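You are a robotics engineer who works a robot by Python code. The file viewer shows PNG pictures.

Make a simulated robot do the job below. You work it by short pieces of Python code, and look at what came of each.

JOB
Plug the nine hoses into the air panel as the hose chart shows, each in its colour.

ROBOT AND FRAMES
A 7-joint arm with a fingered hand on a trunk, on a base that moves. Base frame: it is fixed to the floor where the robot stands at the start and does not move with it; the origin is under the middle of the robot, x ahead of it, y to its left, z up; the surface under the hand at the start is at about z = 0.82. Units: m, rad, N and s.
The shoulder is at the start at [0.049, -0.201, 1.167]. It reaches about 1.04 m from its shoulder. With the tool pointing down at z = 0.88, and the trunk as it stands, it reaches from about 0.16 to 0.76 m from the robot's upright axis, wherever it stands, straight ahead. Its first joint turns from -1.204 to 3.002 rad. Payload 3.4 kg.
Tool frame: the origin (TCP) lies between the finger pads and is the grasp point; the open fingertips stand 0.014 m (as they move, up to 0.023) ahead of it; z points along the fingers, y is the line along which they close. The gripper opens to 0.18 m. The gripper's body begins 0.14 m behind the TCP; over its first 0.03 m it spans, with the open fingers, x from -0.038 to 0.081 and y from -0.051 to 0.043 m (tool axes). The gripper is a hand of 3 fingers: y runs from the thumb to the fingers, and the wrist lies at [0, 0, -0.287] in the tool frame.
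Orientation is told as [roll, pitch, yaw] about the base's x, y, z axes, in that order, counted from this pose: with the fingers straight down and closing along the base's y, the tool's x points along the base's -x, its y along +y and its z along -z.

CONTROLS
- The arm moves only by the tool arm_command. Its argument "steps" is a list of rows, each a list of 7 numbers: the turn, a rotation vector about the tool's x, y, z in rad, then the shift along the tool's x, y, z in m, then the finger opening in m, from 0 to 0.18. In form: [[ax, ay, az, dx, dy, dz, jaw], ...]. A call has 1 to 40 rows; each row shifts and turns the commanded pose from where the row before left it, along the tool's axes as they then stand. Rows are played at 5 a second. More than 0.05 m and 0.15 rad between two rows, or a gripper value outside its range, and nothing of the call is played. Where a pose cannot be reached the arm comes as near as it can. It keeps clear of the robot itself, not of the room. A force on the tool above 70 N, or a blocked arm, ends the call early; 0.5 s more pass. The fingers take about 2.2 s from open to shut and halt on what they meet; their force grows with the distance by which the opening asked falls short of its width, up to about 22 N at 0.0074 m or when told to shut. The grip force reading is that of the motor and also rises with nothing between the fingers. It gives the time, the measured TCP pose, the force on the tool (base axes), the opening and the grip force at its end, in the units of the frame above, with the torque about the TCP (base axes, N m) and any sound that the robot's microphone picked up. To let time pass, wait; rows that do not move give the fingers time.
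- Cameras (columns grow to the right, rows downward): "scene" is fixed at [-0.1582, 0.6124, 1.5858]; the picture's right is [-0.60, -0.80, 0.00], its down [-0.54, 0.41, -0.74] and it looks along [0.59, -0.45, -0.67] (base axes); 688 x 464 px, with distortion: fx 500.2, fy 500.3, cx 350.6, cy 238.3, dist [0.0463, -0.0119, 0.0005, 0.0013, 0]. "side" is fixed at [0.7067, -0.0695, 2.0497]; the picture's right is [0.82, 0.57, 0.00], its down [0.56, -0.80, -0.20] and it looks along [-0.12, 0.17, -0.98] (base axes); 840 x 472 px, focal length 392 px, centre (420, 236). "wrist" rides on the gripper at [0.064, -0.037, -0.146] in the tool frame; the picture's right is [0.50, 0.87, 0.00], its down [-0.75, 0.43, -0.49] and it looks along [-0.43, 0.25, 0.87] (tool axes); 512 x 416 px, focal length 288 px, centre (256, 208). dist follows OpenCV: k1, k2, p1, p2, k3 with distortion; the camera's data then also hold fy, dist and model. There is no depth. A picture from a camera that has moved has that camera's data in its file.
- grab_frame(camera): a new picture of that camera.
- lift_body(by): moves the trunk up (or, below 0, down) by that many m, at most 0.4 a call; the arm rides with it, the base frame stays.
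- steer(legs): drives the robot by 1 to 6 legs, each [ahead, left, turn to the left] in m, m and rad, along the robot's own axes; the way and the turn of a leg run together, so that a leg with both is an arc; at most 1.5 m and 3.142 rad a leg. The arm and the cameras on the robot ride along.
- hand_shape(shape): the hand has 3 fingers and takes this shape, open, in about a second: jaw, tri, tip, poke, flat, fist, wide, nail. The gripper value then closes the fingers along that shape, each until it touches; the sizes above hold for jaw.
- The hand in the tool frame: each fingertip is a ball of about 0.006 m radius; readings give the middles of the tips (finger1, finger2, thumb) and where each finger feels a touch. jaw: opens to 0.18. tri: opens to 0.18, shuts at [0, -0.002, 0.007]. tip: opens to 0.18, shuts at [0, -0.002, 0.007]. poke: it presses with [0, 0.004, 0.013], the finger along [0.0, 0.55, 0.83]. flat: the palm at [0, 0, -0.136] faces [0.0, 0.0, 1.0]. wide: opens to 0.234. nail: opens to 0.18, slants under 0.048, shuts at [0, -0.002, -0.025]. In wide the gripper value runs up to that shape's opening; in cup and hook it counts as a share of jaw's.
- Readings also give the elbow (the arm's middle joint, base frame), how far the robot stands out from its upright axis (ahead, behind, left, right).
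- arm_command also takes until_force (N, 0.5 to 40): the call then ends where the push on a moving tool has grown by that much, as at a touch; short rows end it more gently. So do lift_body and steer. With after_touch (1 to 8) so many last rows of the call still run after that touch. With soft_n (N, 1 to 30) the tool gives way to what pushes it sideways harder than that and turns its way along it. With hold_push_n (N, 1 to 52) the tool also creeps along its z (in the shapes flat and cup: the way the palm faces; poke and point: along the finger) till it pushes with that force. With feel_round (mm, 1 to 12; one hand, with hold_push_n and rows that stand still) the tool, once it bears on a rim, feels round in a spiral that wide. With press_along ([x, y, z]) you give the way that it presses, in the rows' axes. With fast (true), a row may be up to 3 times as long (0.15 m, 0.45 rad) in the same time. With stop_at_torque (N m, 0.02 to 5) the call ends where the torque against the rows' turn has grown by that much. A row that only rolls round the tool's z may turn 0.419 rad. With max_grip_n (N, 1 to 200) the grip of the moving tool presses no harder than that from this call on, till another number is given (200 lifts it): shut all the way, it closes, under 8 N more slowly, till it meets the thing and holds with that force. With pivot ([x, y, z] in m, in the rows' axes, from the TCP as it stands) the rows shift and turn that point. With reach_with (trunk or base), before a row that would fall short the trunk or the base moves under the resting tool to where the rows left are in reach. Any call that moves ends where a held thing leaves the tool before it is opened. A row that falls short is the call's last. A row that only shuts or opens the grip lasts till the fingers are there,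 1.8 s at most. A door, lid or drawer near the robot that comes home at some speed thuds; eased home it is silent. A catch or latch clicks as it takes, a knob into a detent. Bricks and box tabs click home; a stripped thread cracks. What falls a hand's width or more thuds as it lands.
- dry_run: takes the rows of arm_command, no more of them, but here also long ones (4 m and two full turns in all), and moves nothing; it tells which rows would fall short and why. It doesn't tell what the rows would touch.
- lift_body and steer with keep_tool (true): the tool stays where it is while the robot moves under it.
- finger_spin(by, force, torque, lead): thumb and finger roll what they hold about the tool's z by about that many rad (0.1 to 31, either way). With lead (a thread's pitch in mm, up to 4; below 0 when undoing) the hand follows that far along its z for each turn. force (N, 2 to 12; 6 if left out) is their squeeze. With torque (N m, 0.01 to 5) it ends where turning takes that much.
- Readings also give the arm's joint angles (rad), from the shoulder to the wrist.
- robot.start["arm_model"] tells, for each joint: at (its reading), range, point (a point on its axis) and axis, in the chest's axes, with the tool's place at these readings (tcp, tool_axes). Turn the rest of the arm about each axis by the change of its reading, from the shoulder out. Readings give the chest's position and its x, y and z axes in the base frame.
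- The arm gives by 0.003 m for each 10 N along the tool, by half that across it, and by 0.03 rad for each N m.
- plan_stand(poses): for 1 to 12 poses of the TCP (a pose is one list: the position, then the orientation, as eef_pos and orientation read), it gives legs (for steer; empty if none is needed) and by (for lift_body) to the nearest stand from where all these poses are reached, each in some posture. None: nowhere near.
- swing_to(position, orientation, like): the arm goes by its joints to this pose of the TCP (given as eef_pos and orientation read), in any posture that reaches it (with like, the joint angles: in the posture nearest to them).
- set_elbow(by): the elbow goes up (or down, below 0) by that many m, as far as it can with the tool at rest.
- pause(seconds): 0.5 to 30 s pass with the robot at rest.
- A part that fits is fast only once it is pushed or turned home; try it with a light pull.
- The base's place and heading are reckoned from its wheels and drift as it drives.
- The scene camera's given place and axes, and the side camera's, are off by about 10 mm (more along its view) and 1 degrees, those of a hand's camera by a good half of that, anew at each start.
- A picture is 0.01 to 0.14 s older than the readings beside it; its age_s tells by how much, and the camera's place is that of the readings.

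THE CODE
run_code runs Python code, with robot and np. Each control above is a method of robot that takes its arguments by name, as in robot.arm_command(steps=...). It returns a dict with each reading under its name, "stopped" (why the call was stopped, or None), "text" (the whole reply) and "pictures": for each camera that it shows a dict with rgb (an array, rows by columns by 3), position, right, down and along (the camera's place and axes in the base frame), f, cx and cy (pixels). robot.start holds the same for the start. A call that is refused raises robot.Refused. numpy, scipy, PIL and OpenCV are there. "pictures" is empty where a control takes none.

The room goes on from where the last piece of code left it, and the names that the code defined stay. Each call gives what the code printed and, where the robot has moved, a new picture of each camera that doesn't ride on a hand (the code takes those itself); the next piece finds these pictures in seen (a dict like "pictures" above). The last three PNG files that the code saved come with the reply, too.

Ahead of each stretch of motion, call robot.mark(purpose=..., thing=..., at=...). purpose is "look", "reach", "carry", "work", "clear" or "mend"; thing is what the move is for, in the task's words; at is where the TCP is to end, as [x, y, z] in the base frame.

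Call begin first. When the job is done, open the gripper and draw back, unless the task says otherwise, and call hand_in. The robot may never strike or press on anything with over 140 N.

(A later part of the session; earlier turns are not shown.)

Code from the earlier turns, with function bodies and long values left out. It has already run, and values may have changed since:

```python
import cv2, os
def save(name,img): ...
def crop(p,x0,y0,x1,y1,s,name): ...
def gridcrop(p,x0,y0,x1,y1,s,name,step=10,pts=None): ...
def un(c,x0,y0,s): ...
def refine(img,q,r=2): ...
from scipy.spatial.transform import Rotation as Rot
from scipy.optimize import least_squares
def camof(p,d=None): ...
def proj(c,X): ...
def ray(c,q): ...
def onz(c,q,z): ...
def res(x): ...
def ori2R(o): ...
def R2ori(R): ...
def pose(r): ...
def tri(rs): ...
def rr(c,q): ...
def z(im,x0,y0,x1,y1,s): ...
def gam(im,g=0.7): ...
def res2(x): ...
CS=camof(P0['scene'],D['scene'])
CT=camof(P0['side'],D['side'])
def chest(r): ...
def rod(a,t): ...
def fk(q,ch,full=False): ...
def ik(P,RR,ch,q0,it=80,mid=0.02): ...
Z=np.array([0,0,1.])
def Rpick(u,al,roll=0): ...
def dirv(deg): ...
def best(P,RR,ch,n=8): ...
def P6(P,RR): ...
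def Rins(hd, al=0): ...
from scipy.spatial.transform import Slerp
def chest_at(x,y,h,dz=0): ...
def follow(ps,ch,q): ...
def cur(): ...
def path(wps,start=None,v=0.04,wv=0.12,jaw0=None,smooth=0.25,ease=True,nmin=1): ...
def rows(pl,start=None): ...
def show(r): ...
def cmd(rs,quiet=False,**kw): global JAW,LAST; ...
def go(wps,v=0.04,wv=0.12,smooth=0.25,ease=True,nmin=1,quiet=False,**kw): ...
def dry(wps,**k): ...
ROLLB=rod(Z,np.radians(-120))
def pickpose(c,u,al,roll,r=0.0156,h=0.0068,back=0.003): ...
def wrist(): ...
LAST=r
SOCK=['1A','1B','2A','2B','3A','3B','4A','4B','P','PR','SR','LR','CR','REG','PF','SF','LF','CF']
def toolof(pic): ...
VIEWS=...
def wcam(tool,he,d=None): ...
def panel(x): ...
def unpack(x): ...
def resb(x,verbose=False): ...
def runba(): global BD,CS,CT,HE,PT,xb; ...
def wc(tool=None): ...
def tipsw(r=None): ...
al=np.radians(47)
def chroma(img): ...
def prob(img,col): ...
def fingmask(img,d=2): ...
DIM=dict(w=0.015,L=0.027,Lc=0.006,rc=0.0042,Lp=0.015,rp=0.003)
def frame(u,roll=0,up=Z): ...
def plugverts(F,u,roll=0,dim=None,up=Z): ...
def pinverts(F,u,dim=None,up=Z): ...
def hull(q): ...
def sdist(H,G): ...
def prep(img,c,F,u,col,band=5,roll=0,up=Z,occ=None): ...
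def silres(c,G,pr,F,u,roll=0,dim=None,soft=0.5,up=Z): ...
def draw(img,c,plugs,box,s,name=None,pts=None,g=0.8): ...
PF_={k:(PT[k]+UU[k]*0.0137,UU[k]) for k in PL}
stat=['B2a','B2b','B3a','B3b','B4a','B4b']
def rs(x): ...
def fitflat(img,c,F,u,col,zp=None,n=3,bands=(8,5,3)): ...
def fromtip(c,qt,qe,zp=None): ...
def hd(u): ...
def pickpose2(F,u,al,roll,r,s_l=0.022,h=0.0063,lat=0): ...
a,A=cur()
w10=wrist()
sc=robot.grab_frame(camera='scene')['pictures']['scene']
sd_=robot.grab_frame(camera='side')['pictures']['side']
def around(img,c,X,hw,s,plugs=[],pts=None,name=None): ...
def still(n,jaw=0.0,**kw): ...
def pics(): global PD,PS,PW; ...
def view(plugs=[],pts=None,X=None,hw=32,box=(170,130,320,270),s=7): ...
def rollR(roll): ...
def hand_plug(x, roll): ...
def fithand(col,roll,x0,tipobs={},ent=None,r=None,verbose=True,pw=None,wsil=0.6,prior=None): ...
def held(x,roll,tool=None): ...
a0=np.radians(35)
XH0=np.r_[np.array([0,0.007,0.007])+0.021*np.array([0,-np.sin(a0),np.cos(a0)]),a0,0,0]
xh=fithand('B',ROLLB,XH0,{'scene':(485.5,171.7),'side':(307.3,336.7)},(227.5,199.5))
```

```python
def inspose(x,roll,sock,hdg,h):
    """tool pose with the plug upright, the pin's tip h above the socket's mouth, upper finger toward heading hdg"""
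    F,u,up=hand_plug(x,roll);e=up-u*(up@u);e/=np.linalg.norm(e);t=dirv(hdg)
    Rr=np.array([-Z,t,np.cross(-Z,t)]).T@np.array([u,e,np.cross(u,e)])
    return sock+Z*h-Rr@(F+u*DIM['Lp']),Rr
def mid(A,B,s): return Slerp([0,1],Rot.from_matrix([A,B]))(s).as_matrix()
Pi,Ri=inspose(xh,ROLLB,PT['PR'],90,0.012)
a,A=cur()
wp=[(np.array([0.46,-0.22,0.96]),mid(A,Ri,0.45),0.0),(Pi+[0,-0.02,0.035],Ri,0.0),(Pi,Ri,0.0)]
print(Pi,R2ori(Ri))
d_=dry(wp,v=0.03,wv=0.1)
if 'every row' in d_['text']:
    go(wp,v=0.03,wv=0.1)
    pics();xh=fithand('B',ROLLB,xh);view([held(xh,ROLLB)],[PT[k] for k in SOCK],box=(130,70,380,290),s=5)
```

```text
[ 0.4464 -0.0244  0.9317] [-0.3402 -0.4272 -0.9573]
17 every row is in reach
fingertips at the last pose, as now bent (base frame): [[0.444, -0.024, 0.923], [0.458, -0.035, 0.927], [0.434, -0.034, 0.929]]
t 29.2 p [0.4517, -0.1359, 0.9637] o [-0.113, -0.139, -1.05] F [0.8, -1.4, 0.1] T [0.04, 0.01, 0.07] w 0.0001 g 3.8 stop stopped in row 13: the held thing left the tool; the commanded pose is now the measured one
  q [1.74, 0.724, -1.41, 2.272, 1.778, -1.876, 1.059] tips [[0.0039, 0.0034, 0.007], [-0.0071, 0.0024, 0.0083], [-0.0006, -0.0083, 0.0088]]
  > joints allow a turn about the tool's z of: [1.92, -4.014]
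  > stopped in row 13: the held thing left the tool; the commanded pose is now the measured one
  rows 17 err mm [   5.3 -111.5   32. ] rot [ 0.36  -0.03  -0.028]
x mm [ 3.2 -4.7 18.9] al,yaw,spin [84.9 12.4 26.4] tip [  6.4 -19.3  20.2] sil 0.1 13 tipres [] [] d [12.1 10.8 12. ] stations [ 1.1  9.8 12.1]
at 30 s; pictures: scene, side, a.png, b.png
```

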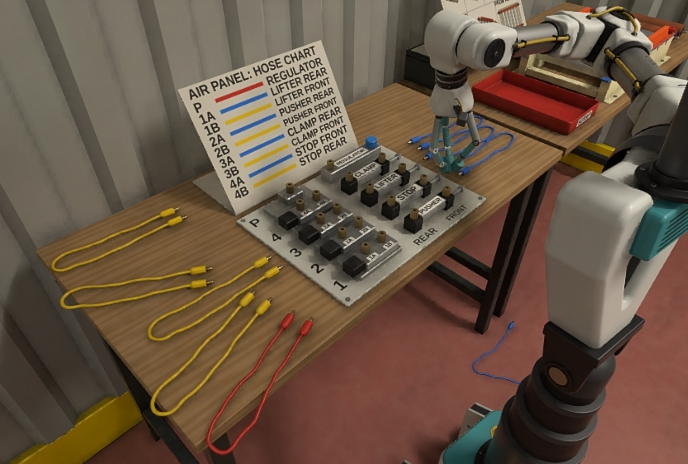

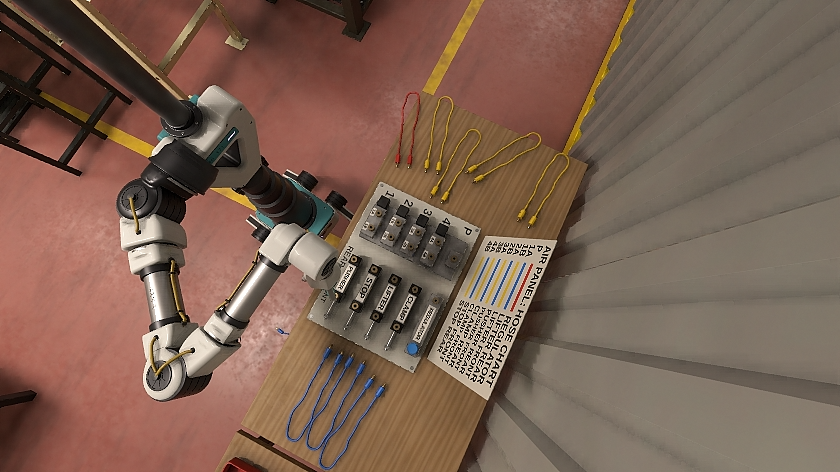

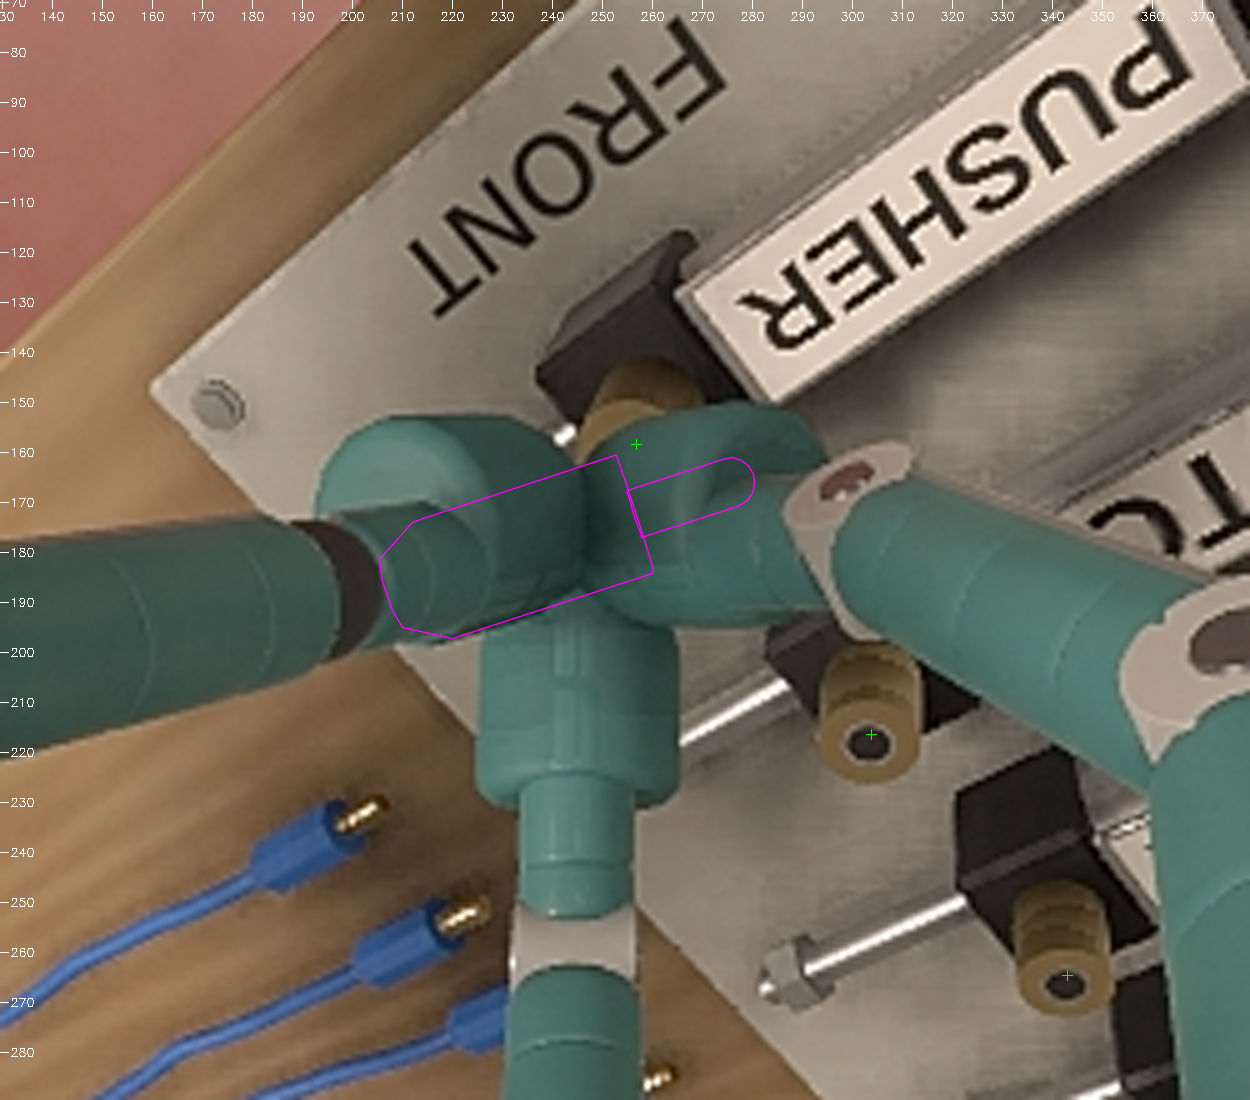

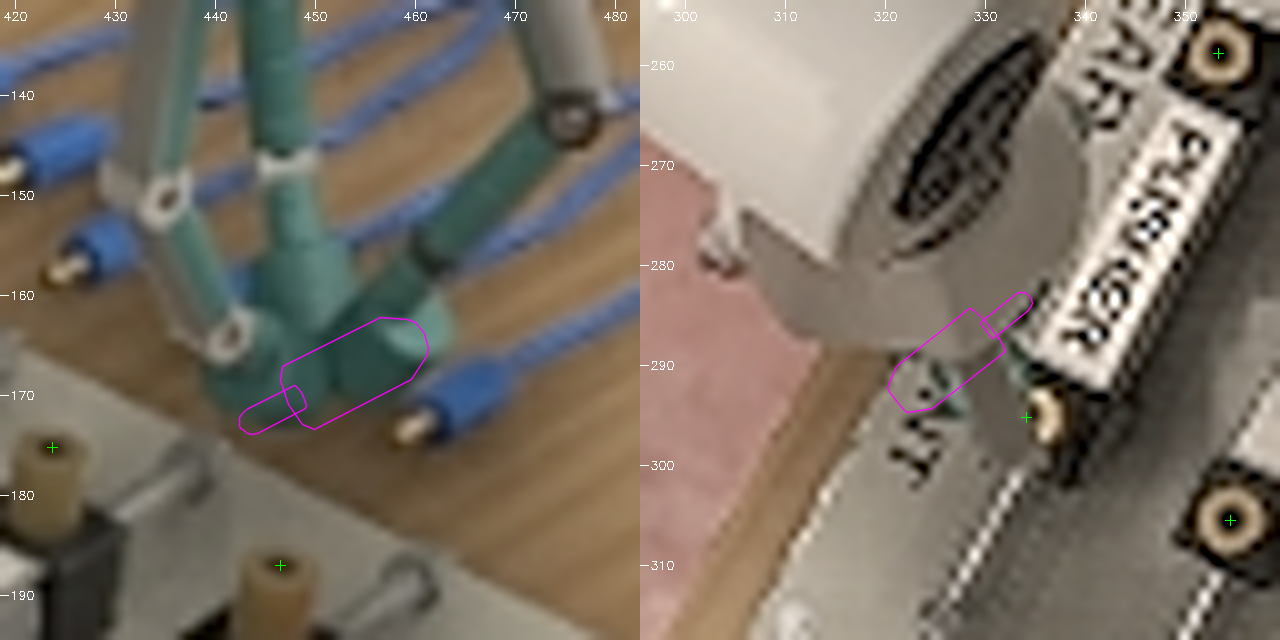

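```python
pics()
print(LAST['text'])
a_=draw(PS['rgb'],CS,[],(440,290,580,430),6);b_=draw(PD['rgb'],CT,[],(220,270,360,410),6)
save('a.png',np.hstack([a_,b_]));save('b.png',gam(z(PW['rgb'],0,0,512,416,2)))
print(onz(CS,(512,325),0.007),onz(CS,(474,367),0.003),onz(CS,(518,382),0.003),onz(CT,(280,331),0.007))
```

```text
clock: 29.2
eef_pos: [0.4517, -0.1359, 0.9637]
orientation: [-0.113, -0.139, -1.05]
contact_force: [0.8, -1.4, 0.1]
wrist_torque: [0.04, 0.01, 0.07]
gripper_width: 0.0001
grasp_force: 3.8
shape: tri
fingertips: [[0.0039, 0.0034, 0.007], [-0.0071, 0.0024, 0.0083], [-0.0006, -0.0083, 0.0088]]
joint angles: [1.74, 0.724, -1.41, 2.272, 1.778, -1.876, 1.059]
elbow: [0.3575, -0.4326, 1.201]
joints allow a turn about the tool's z of: [1.92, -4.014]
trunk travel left (down, up): [-0.275, 0.268]
robot x, y, heading: [0.0032, -0.0014, 0.002]
stands out: [0.509, 0.256, 0.238, 0.51]
chest position: [0.0317, -0.0062, 1.1721]
chest axes: [[0.9955, 0.0008, -0.0947], [-0.0004, 1.0, 0.0043], [0.0947, -0.0042, 0.9955]]
stopped in row 13: the held thing left the tool; the commanded pose is now the measured one
[ 0.4382 -0.6596  0.007 ] [ 0.397  -0.3971  0.003 ] [ 0.2621 -0.4768  0.003 ] [ 0.1673 -0.5139  0.007 ]
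at 30 s; pictures: a.png, b.png
```

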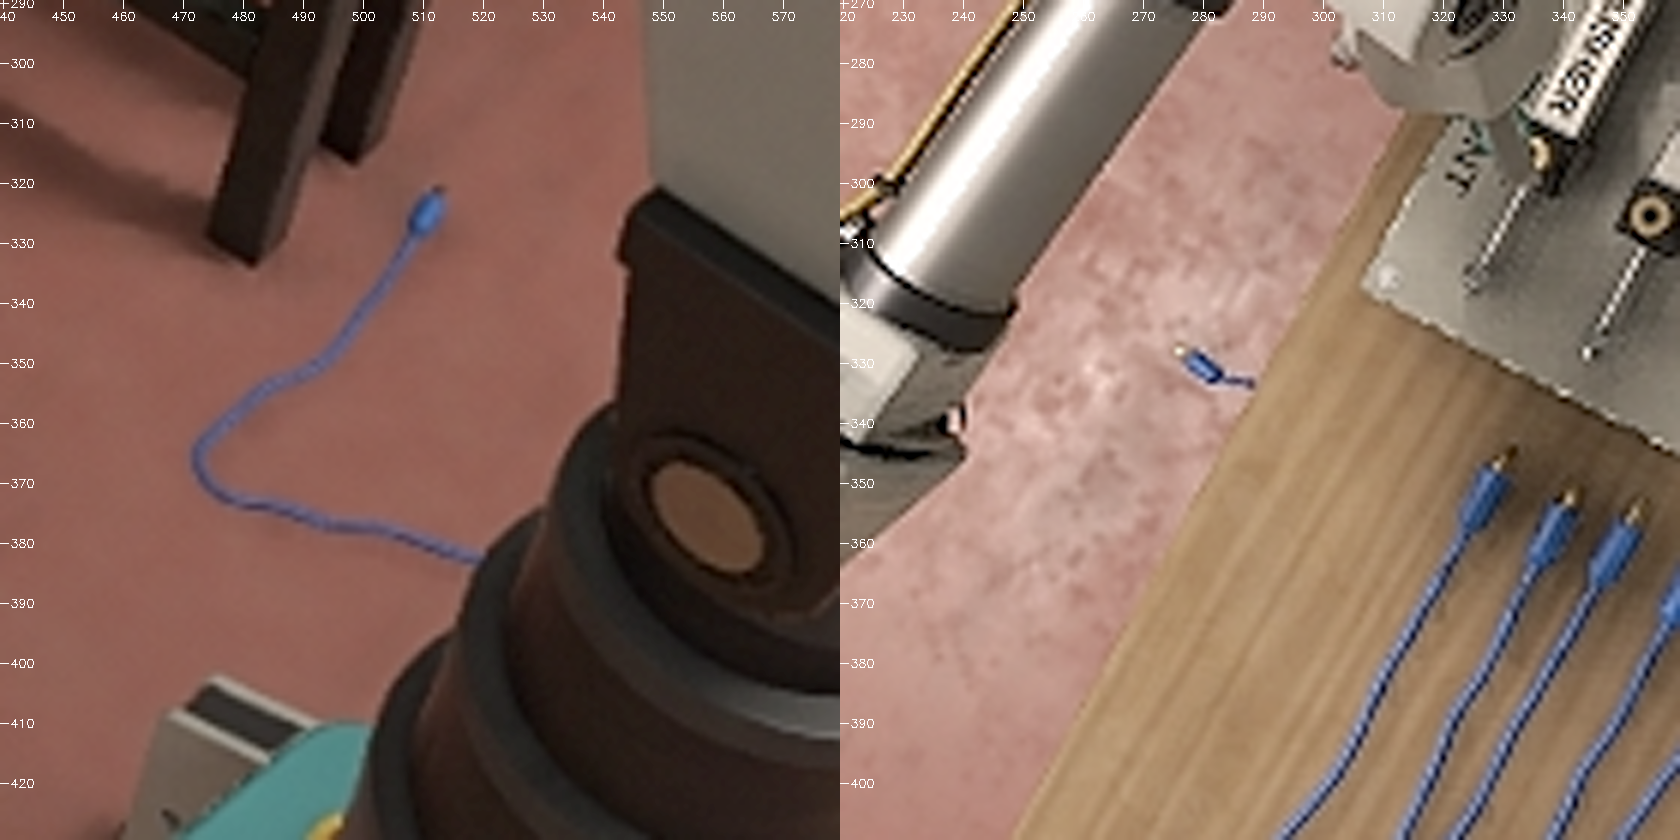

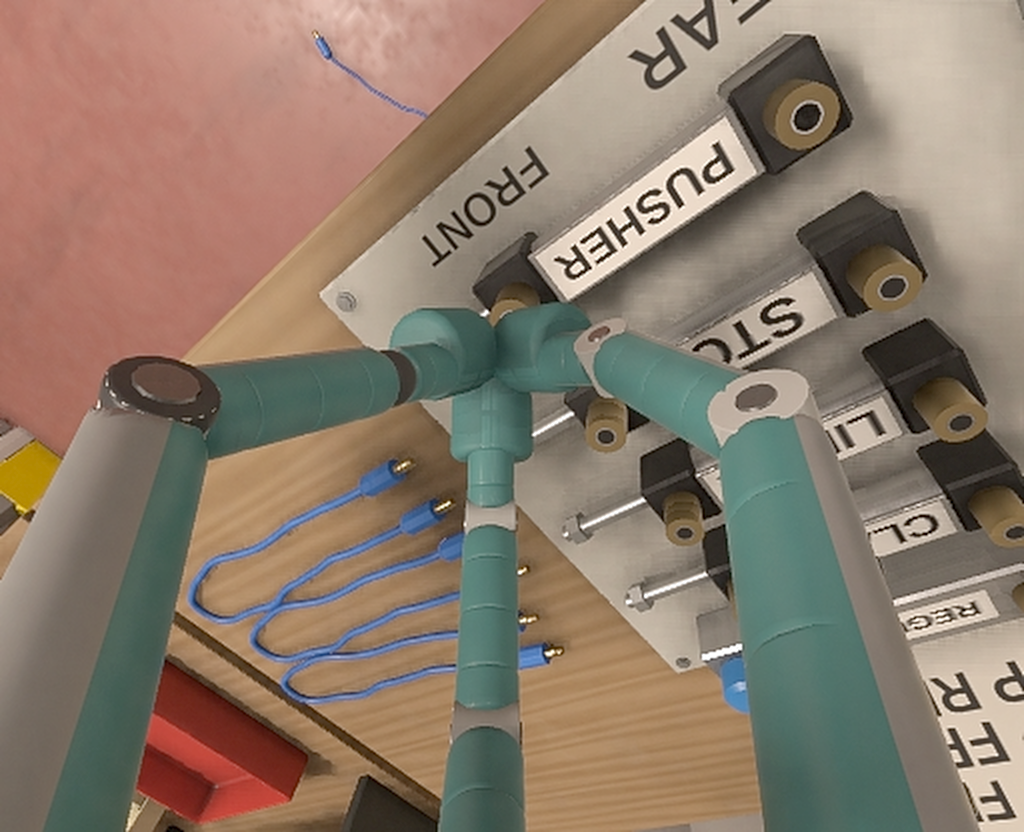

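```python
def detect_socks(pic,c,keys,shift=(0,0)):
    o={}
    for k in keys:
        q=proj(c,PT[k])+shift;d=(PT[k]-c['t'])@c['R'][:,2];rad=0.0042*288/d
        o[k]=refine2(pic['rgb'],q,rad)
    return o
def refine2(img,q,r):
    W=int(r*2.2)+3;xi,yi=int(q[0]),int(q[1])
    g=cv2.copyMakeBorder(img.astype(np.float32)[...,0],W,W,W,W,cv2.BORDER_REPLICATE)[yi:yi+2*W+1,xi:xi+2*W+1]
    G=cv2.resize(g,None,fx=6,fy=6,interpolation=cv2.INTER_CUBIC);yy,xx=np.mgrid[:G.shape[0],:G.shape[1]]
    X=xi-W+(xx+.5)/6-.5;Y=yi-W+(yy+.5)/6-.5;c=np.array(q,float)
    for i in range(8):
        m=(X-c[0])**2+(Y-c[1])**2<r*r;v=G[m];t=(np.percentile(v,10)+np.percentile(v,85))/2;wt=np.clip((t-v)/8+0.5,0,1)
        c=np.array([(X[m]*wt).sum(),(Y[m]*wt).sum()])/wt.sum()
    return c
o=detect_socks(PW,wc(),['PR','SR','LR','CR','SF','LF'],(-0.5,1.8));o['s4']=un((346,301),0,0,2);o['s3']=un((684,662),0,0,2)
print({k:(o[k]-proj(wc(),PT[k])).round(1) for k in o})
gridcrop(PW,150,20,512,350,3,'a.png',20,o.values())
VIEWS.append(dict(cam='wrist',pic=PW,obs=o,tool=cur()))
runba()
Ff=onz(CT,(277.5,328.7),0.007);uf=Ff-onz(CT,(283,332.5),0.007);uf/=np.linalg.norm(uf);print(Ff,hd(uf))
print(onz(wc(),un((316,32),0,0,2),0.007),onz(wc(),un((329,58),0,0,2),0.007))
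for roll in (np.eye(3),ROLLB):
    r=robot.plan_stand(poses=[P6(Ff+[0,0,0.01],Rpick(uf,al)@roll)]);print(r['text'])
r=robot.plan_stand(poses=[P6(Ff+[0,0,0.01],Rins(-90))]);print(r['text'])
```

```text
{'PR': array([-1.4,  1.2]), 'SR': array([-1.3,  1.9]), 'LR': array([-1. ,  1.9]), 'CR': array([-0.4,  1.8]), 'SF': array([-1.4,  1.6]), 'LF': array([-1.1,  1.6]), 's4': array([-1.6,  1. ]), 's3': array([-0.2,  1. ])}
scene rms 0.27 []
side rms 0.26 []
wrist rms 0.32 []
wrist rms 0.28 [('P', array([-0. ,  1.2]))]
wrist rms 0.32 []
wrist rms 0.17 []
he [ 0.062  -0.0301 -0.1422 -0.0106  0.0063 -0.002 ] [0.0006 0.0006 0.0011 0.0012 0.0011 0.0014]
pan [ 0.424   0.1254  0.8845  0.1471  0.0681 -0.     -0.0501 -0.1604 -0.2806 -0.0543 -0.045   0.2968  0.0984 -0.3686] [0.0006 0.0006 0.0006 0.0015]
pg [0.8305 0.0287 0.0173] cap [ 0.1008 -0.0063]
[[ 0.0005 -0.0006  0.0003  0.0001 -0.0002 -0.0006]
 [ 0.0003  0.0004  0.0002  0.0005  0.0002  0.0006]
 [-0.0001 -0.0002  0.     -0.0004 -0.0003 -0.0004]
 [-0.0001  0.0003 -0.0007 -0.0001  0.0002  0.    ]]
[ 0.1483 -0.5128  0.007 ] -178.1
[ 0.1399 -0.5144  0.007 ] [ 0.18   -0.5192  0.007 ]
legs: None
by: None
legs: None
by: None
legs: [[0.0, -0.225, 0.0]]
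by: -0.2
at 30 s; pictures: scene, side, a.png
```

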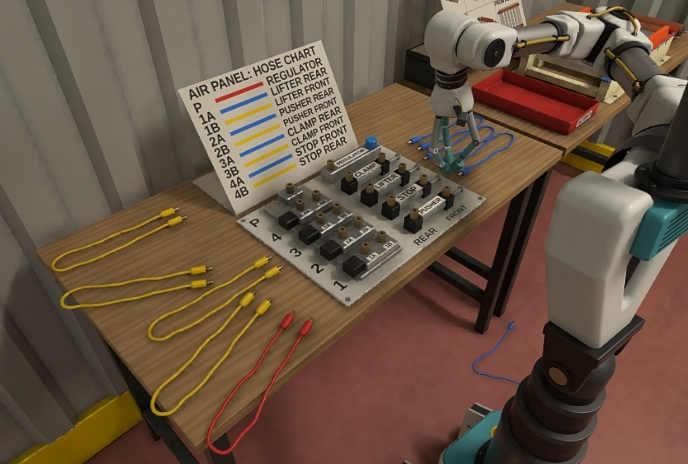

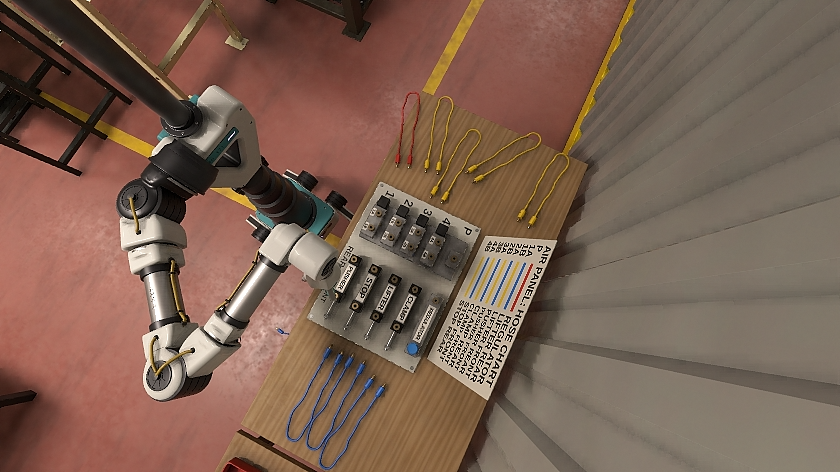

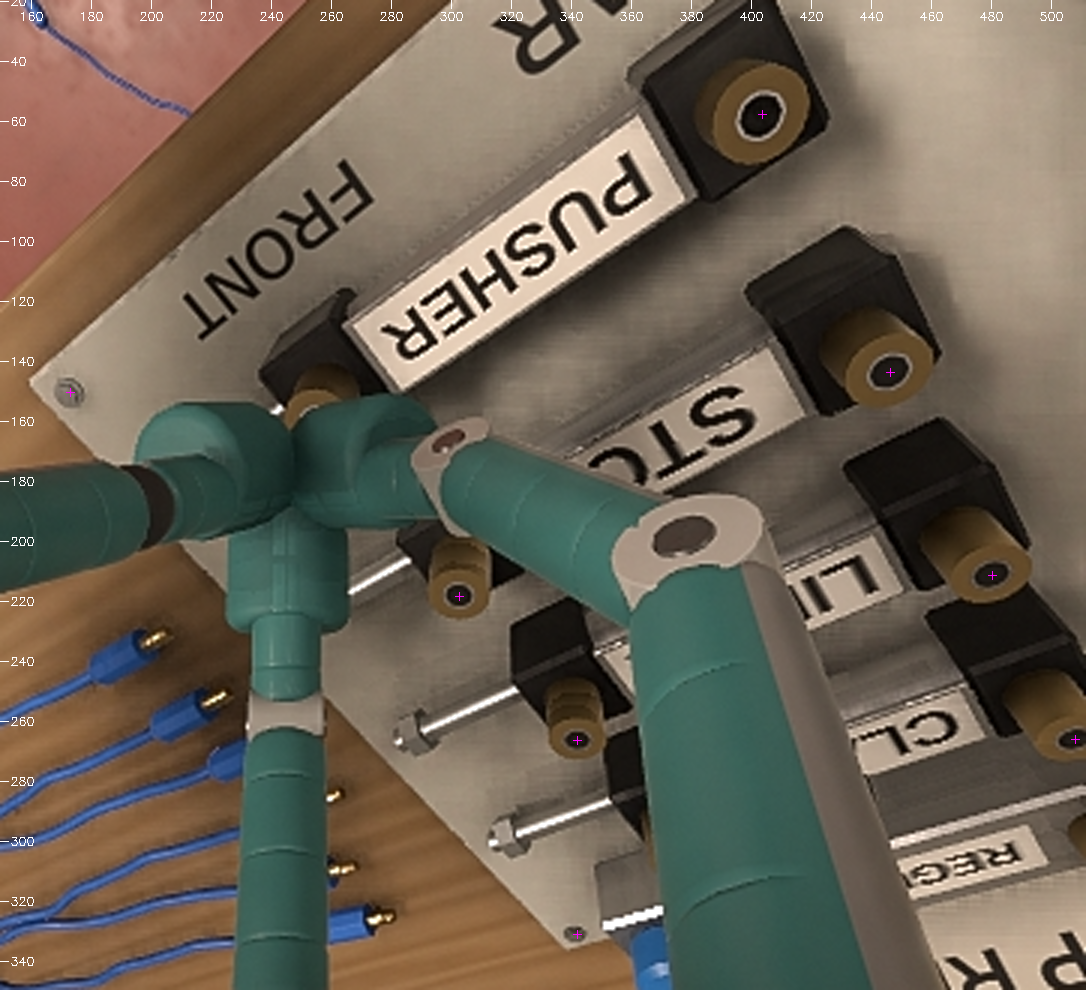

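```python
ZP=0.8302;ZT=0.8225
for k in stat: PF_[k]=(np.r_[PF_[k][0][:2],ZP],PF_[k][1])
F,u=PF_['B2b']
Pg,Rg=pickpose2(F,u,al,ROLLB,0.0195)
robot.mark(purpose='reach',thing='blue hose 2, first plug',at=[float(x) for x in Pg])
r=robot.hand_shape(shape='tip');LAST=r;JAW=0.18;show(r)
a,A=cur()
go([(np.array([0.53,-0.25,0.95]),mid(A,Rg,0.55),0.05),(Pg+[0,0,0.028],Rg,0.028)],v=0.025,wv=0.1)
pics()
for k in ['B2a','B2b','B3a']:
    F,u,e=fitflat(PW['rgb'],wc(),*PF_[k],'B',bands=(4,3,3));print(k,F,hd(u),e,(F-PF_[k][0])*1000)
view([PF_[k] for k in stat],box=(130,90,380,300),s=5)
```

```text
t 30.8 p [0.4512, -0.1338, 0.9625] o [-0.113, -0.137, -1.05] F [0.0, -0.4, 0.1] T [0.01, 0.02, 0.0] w 0.1782 g 0.0 stop None
  q [1.738, 0.721, -1.407, 2.271, 1.78, -1.876, 1.059] tips [[0.0798, 0.046, 0.0077], [-0.0817, 0.0477, 0.0078], [0.0, -0.0907, 0.0099]]
t 34.1 p [0.5788, -0.3073, 0.8696] o [0.435, 0.623, -0.724] F [0.7, 0.6, -0.4] T [0.03, -0.02, 0.0] w 0.0278 g 0.1 stop None
  q [1.445, 1.107, -1.347, 1.449, 2.204, -1.473, -0.408] tips [[0.0164, 0.0102, 0.0061], [-0.0176, 0.0098, 0.0068], [0.0002, -0.0218, 0.007]]
  > joints allow a turn about the tool's z of: [3.84, -2.618]
  rows 13 err mm [ 1.2 -2.   1. ] rot [-0.007 -0.006  0.001]
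B2a [ 0.5373 -0.2909  0.8302] 97.1 0.13056057549559053 [2.7668 0.9277 0.    ]
B2b [ 0.5755 -0.2854  0.8302] 98.8 0.12457244912529485 [1.4327 0.5431 0.    ]
B3a [ 0.6072 -0.2743  0.8302] 98.7 0.11769979107874068 [2.2432 0.847  0.    ]
at 34 s; pictures: scene, side, a.png, b.png
```

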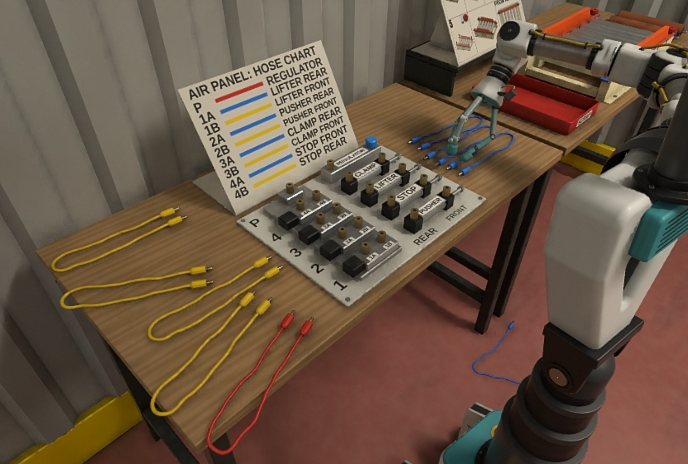

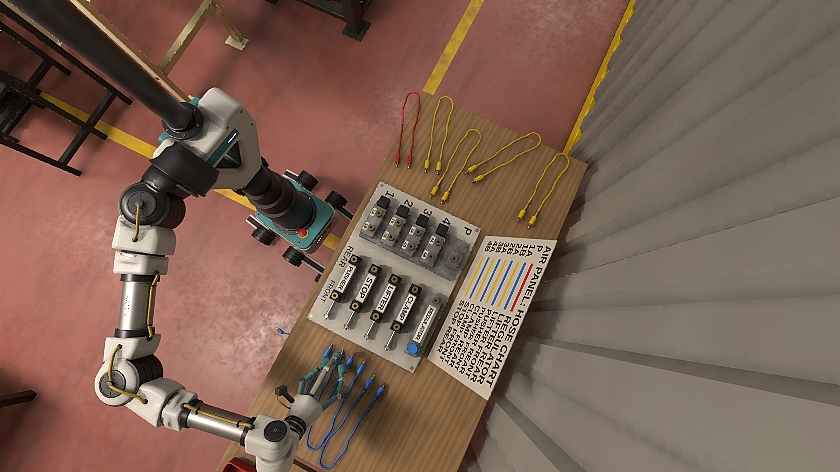

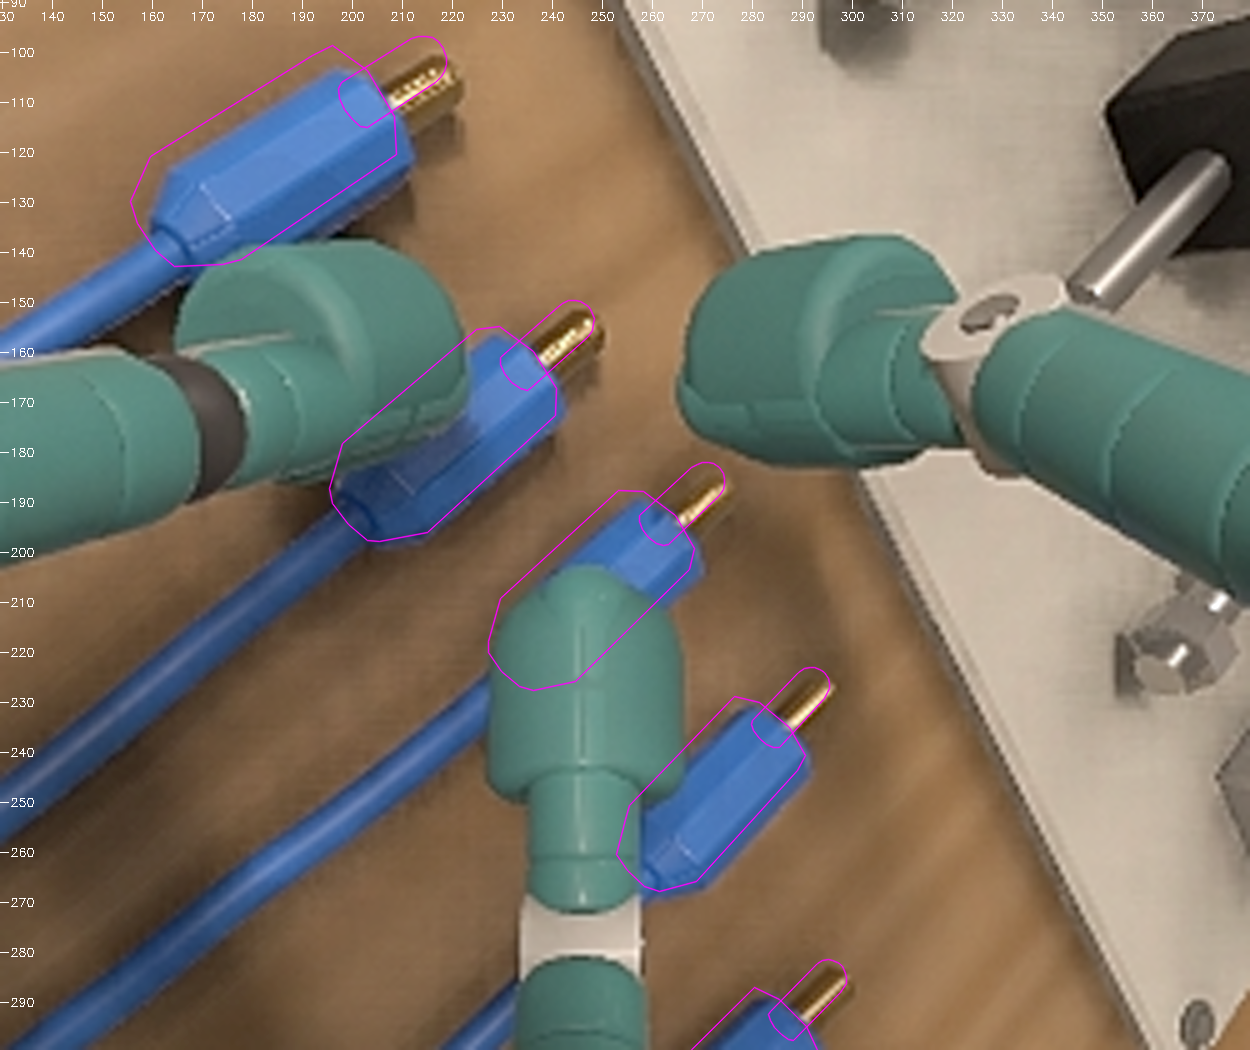

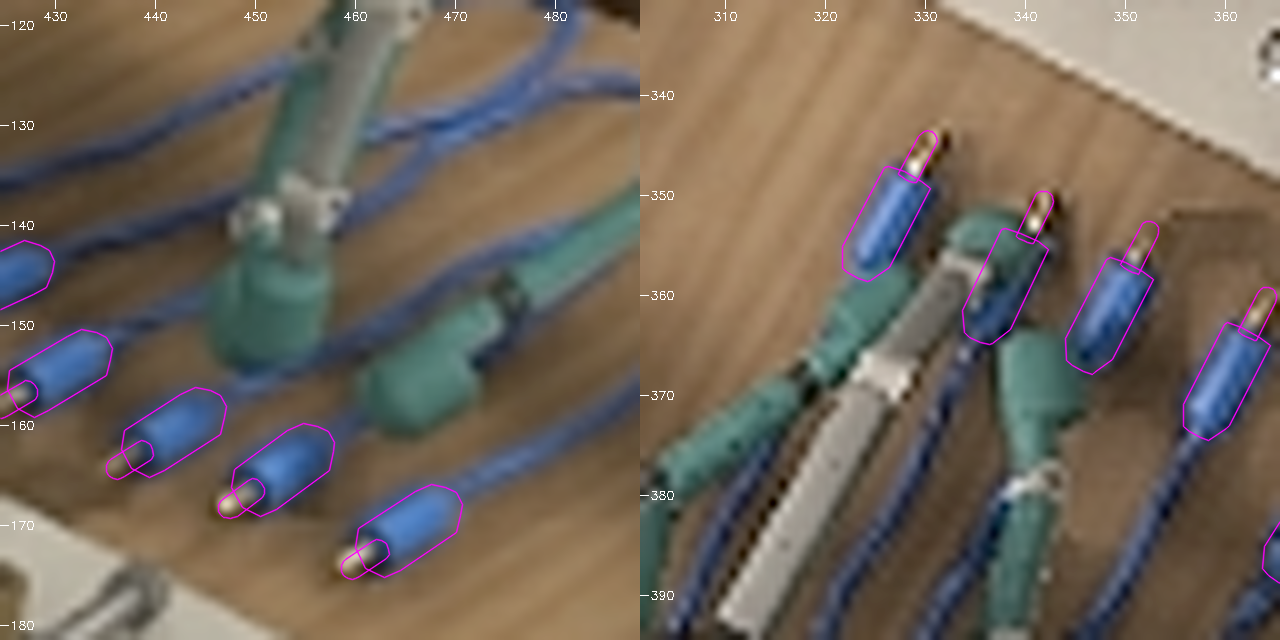

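```python
F,u,e=fitflat(PW['rgb'],wc(),*PF_['B2b'],'B',bands=(4,3,3))
Pg,Rg=pickpose2(F,u,al,ROLLB,0.0195,s_l=0.019,h=0.0063)
go([(Pg+[0,0,0.006],Rg,0.027)],v=0.01,quiet=True)
go([(Pg+[0,0,-0.006],Rg,0.027)],v=0.003,ease=False,until_force=4)
pics();draw(PW['rgb'],wc(),[(F,u)],(170,130,320,270),7,'c.png')
print(tipsw())
r=still(5,0.012)
pics();view([(F,u)])
```

```text
t 37.2 p [0.577, -0.3031, 0.8407] o [0.436, 0.642, -0.75] F [0.0, -0.2, 0.9] T [-0.02, -0.01, -0.02] w 0.0264 g 0.0 stop stopped in row 4: the force on the tool changed by as much as was asked; the commanded pose now lies on the row's line, as far along as the tool got
  q [1.389, 1.1, -1.346, 1.44, 2.197, -1.424, -0.419] tips [[0.0164, 0.0102, 0.0061], [-0.0175, 0.0099, 0.0074], [-0.0004, -0.0201, 0.0066]]
  > touch: [-, -, [-0.0041, -0.0216, 0.0145]]
  > joints allow a turn about the tool's z of: [3.84, -2.618]
  > stopped in row 4: the force on the tool changed by as much as was asked; the commanded pose now lies on the row's line, as far along as the tool got
  rows 4 err mm [-1.1 -1.2  6.1] rot [ 0.007  0.008 -0.001]
[[ 0.5749 -0.285   0.8495]
 [ 0.5944 -0.3028  0.8282]
 [ 0.5604 -0.3087  0.8289]]
t 39.0 p [0.5789, -0.3012, 0.8408] o [0.442, 0.642, -0.747] F [-0.2, -0.4, 4.1] T [0.02, 0.01, -0.04] w 0.0157 g 11.4 stop None
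  q [1.389, 1.1, -1.344, 1.442, 2.201, -1.422, -0.419] tips [[0.0018, 0.002, 0.0025], [-0.0058, 0.0094, 0.0047], [0.0003, -0.0091, 0.0043]]
  > mean force: [0.05, -0.16, 2.49]
  > touch: [[-0.0004, 0.0026, 0.008], [-0.0056, 0.0047, 0.0111], [-0.0028, -0.0071, 0.0078]]
  > joints allow a turn about the tool's z of: [3.84, -2.618]
at 39 s; pictures: scene, side, c.png, a.png, b.png
```

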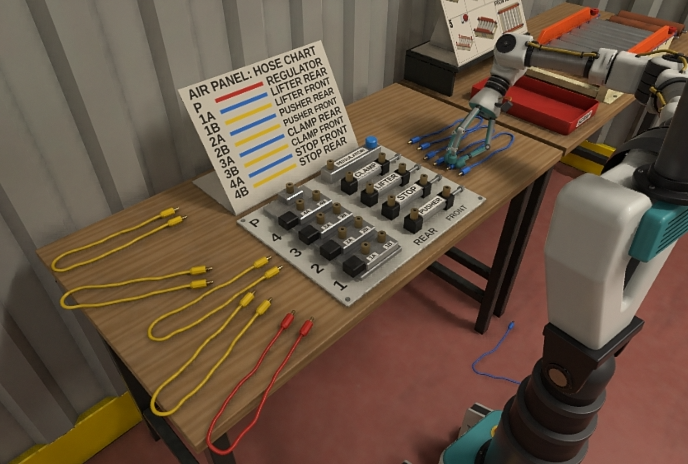

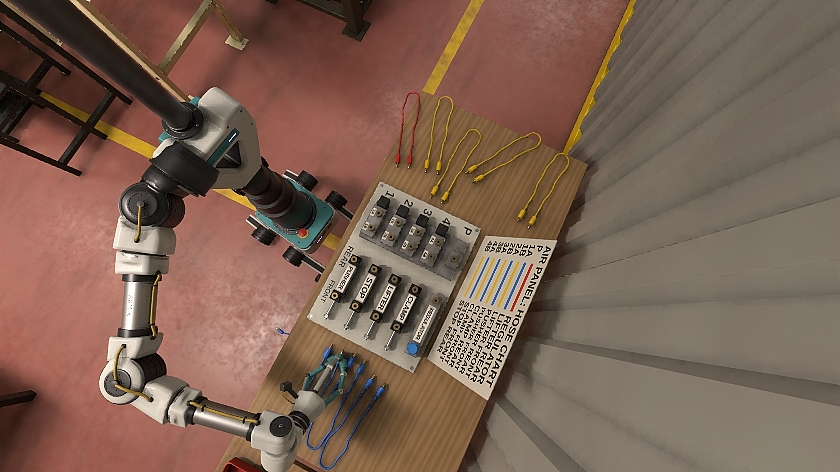

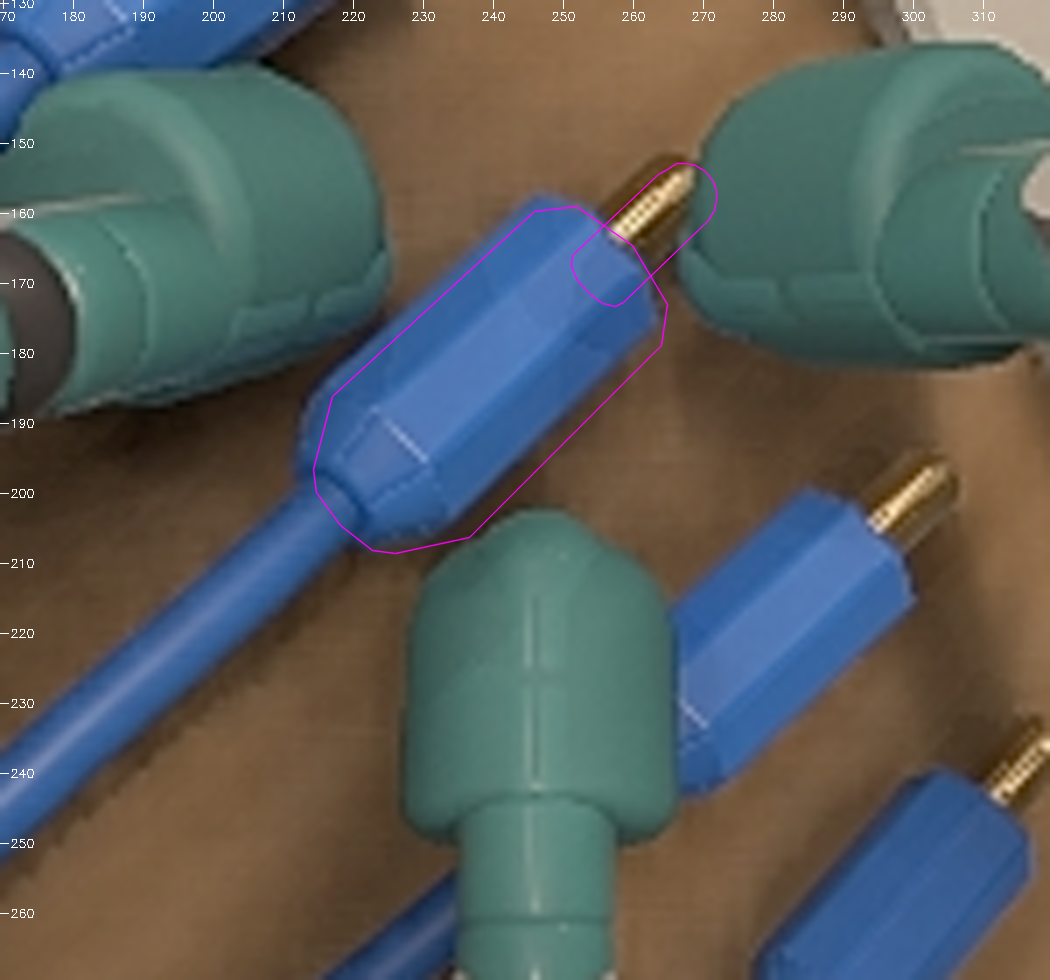

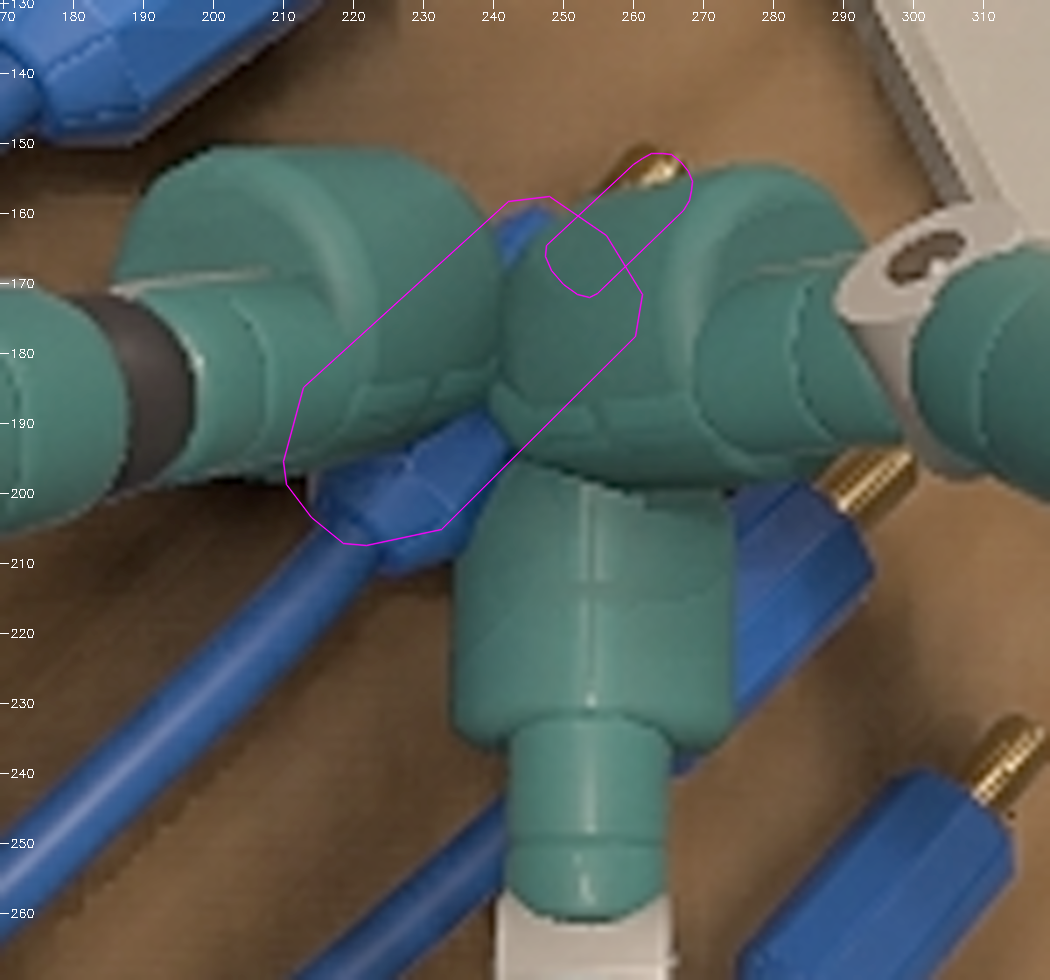

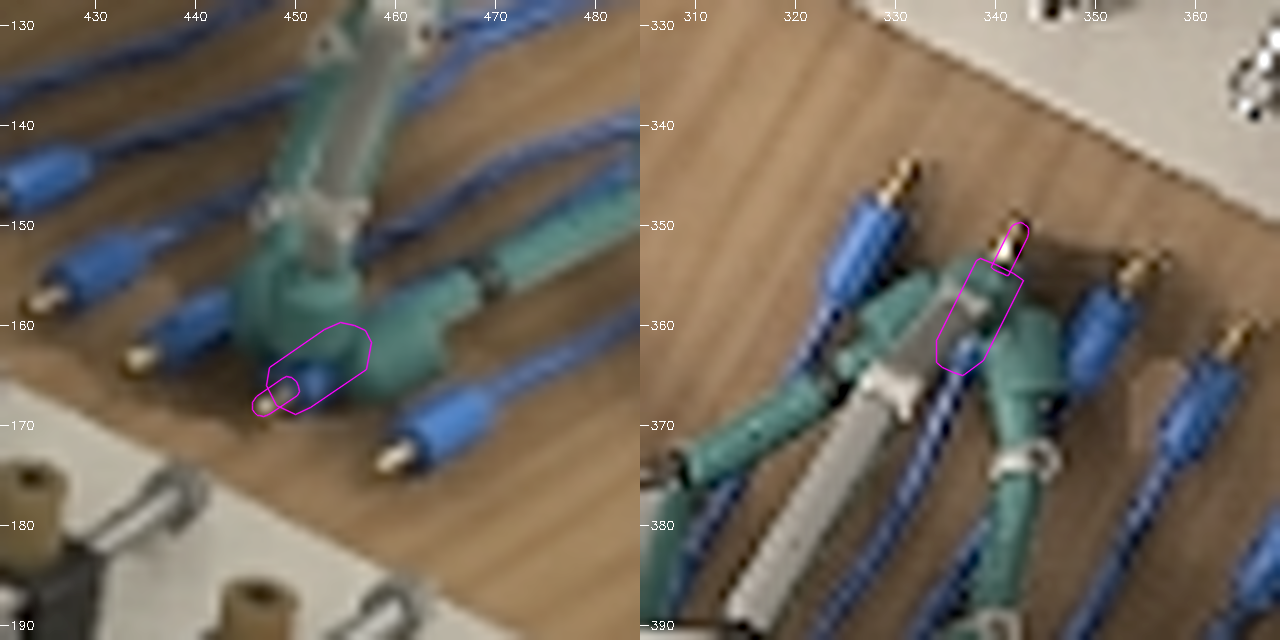

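```python
robot.mark(purpose='mend',thing='blue hose 2, first plug: grip lower and lighter',at=[0.578,-0.303,0.838])
r=still(3,0.026,max_grip_n=5)
pics()
F,u,e=fitflat(PW['rgb'],wc(),F,u,'B',bands=(7,4,3));print(F,hd(u),e)
view([(F,u)])
```

```text
t 41.0 p [0.5787, -0.3014, 0.8405] o [0.436, 0.64, -0.748] F [-0.1, 0.3, -0.5] T [0.0, -0.02, 0.02] w 0.0263 g 0.0 stop None
  q [1.389, 1.1, -1.344, 1.445, 2.197, -1.424, -0.415] tips [[0.0169, 0.0101, 0.0065], [-0.017, 0.0096, 0.0065], [-0.0002, -0.0207, 0.0073]]
  > mean force: [0.24, 0.2, 1.14]
  > joints allow a turn about the tool's z of: [3.84, -2.618]
[ 0.5748 -0.2864  0.8302] 99.1 0.1338022427684475
at 41 s; pictures: scene, side, a.png, b.png
```

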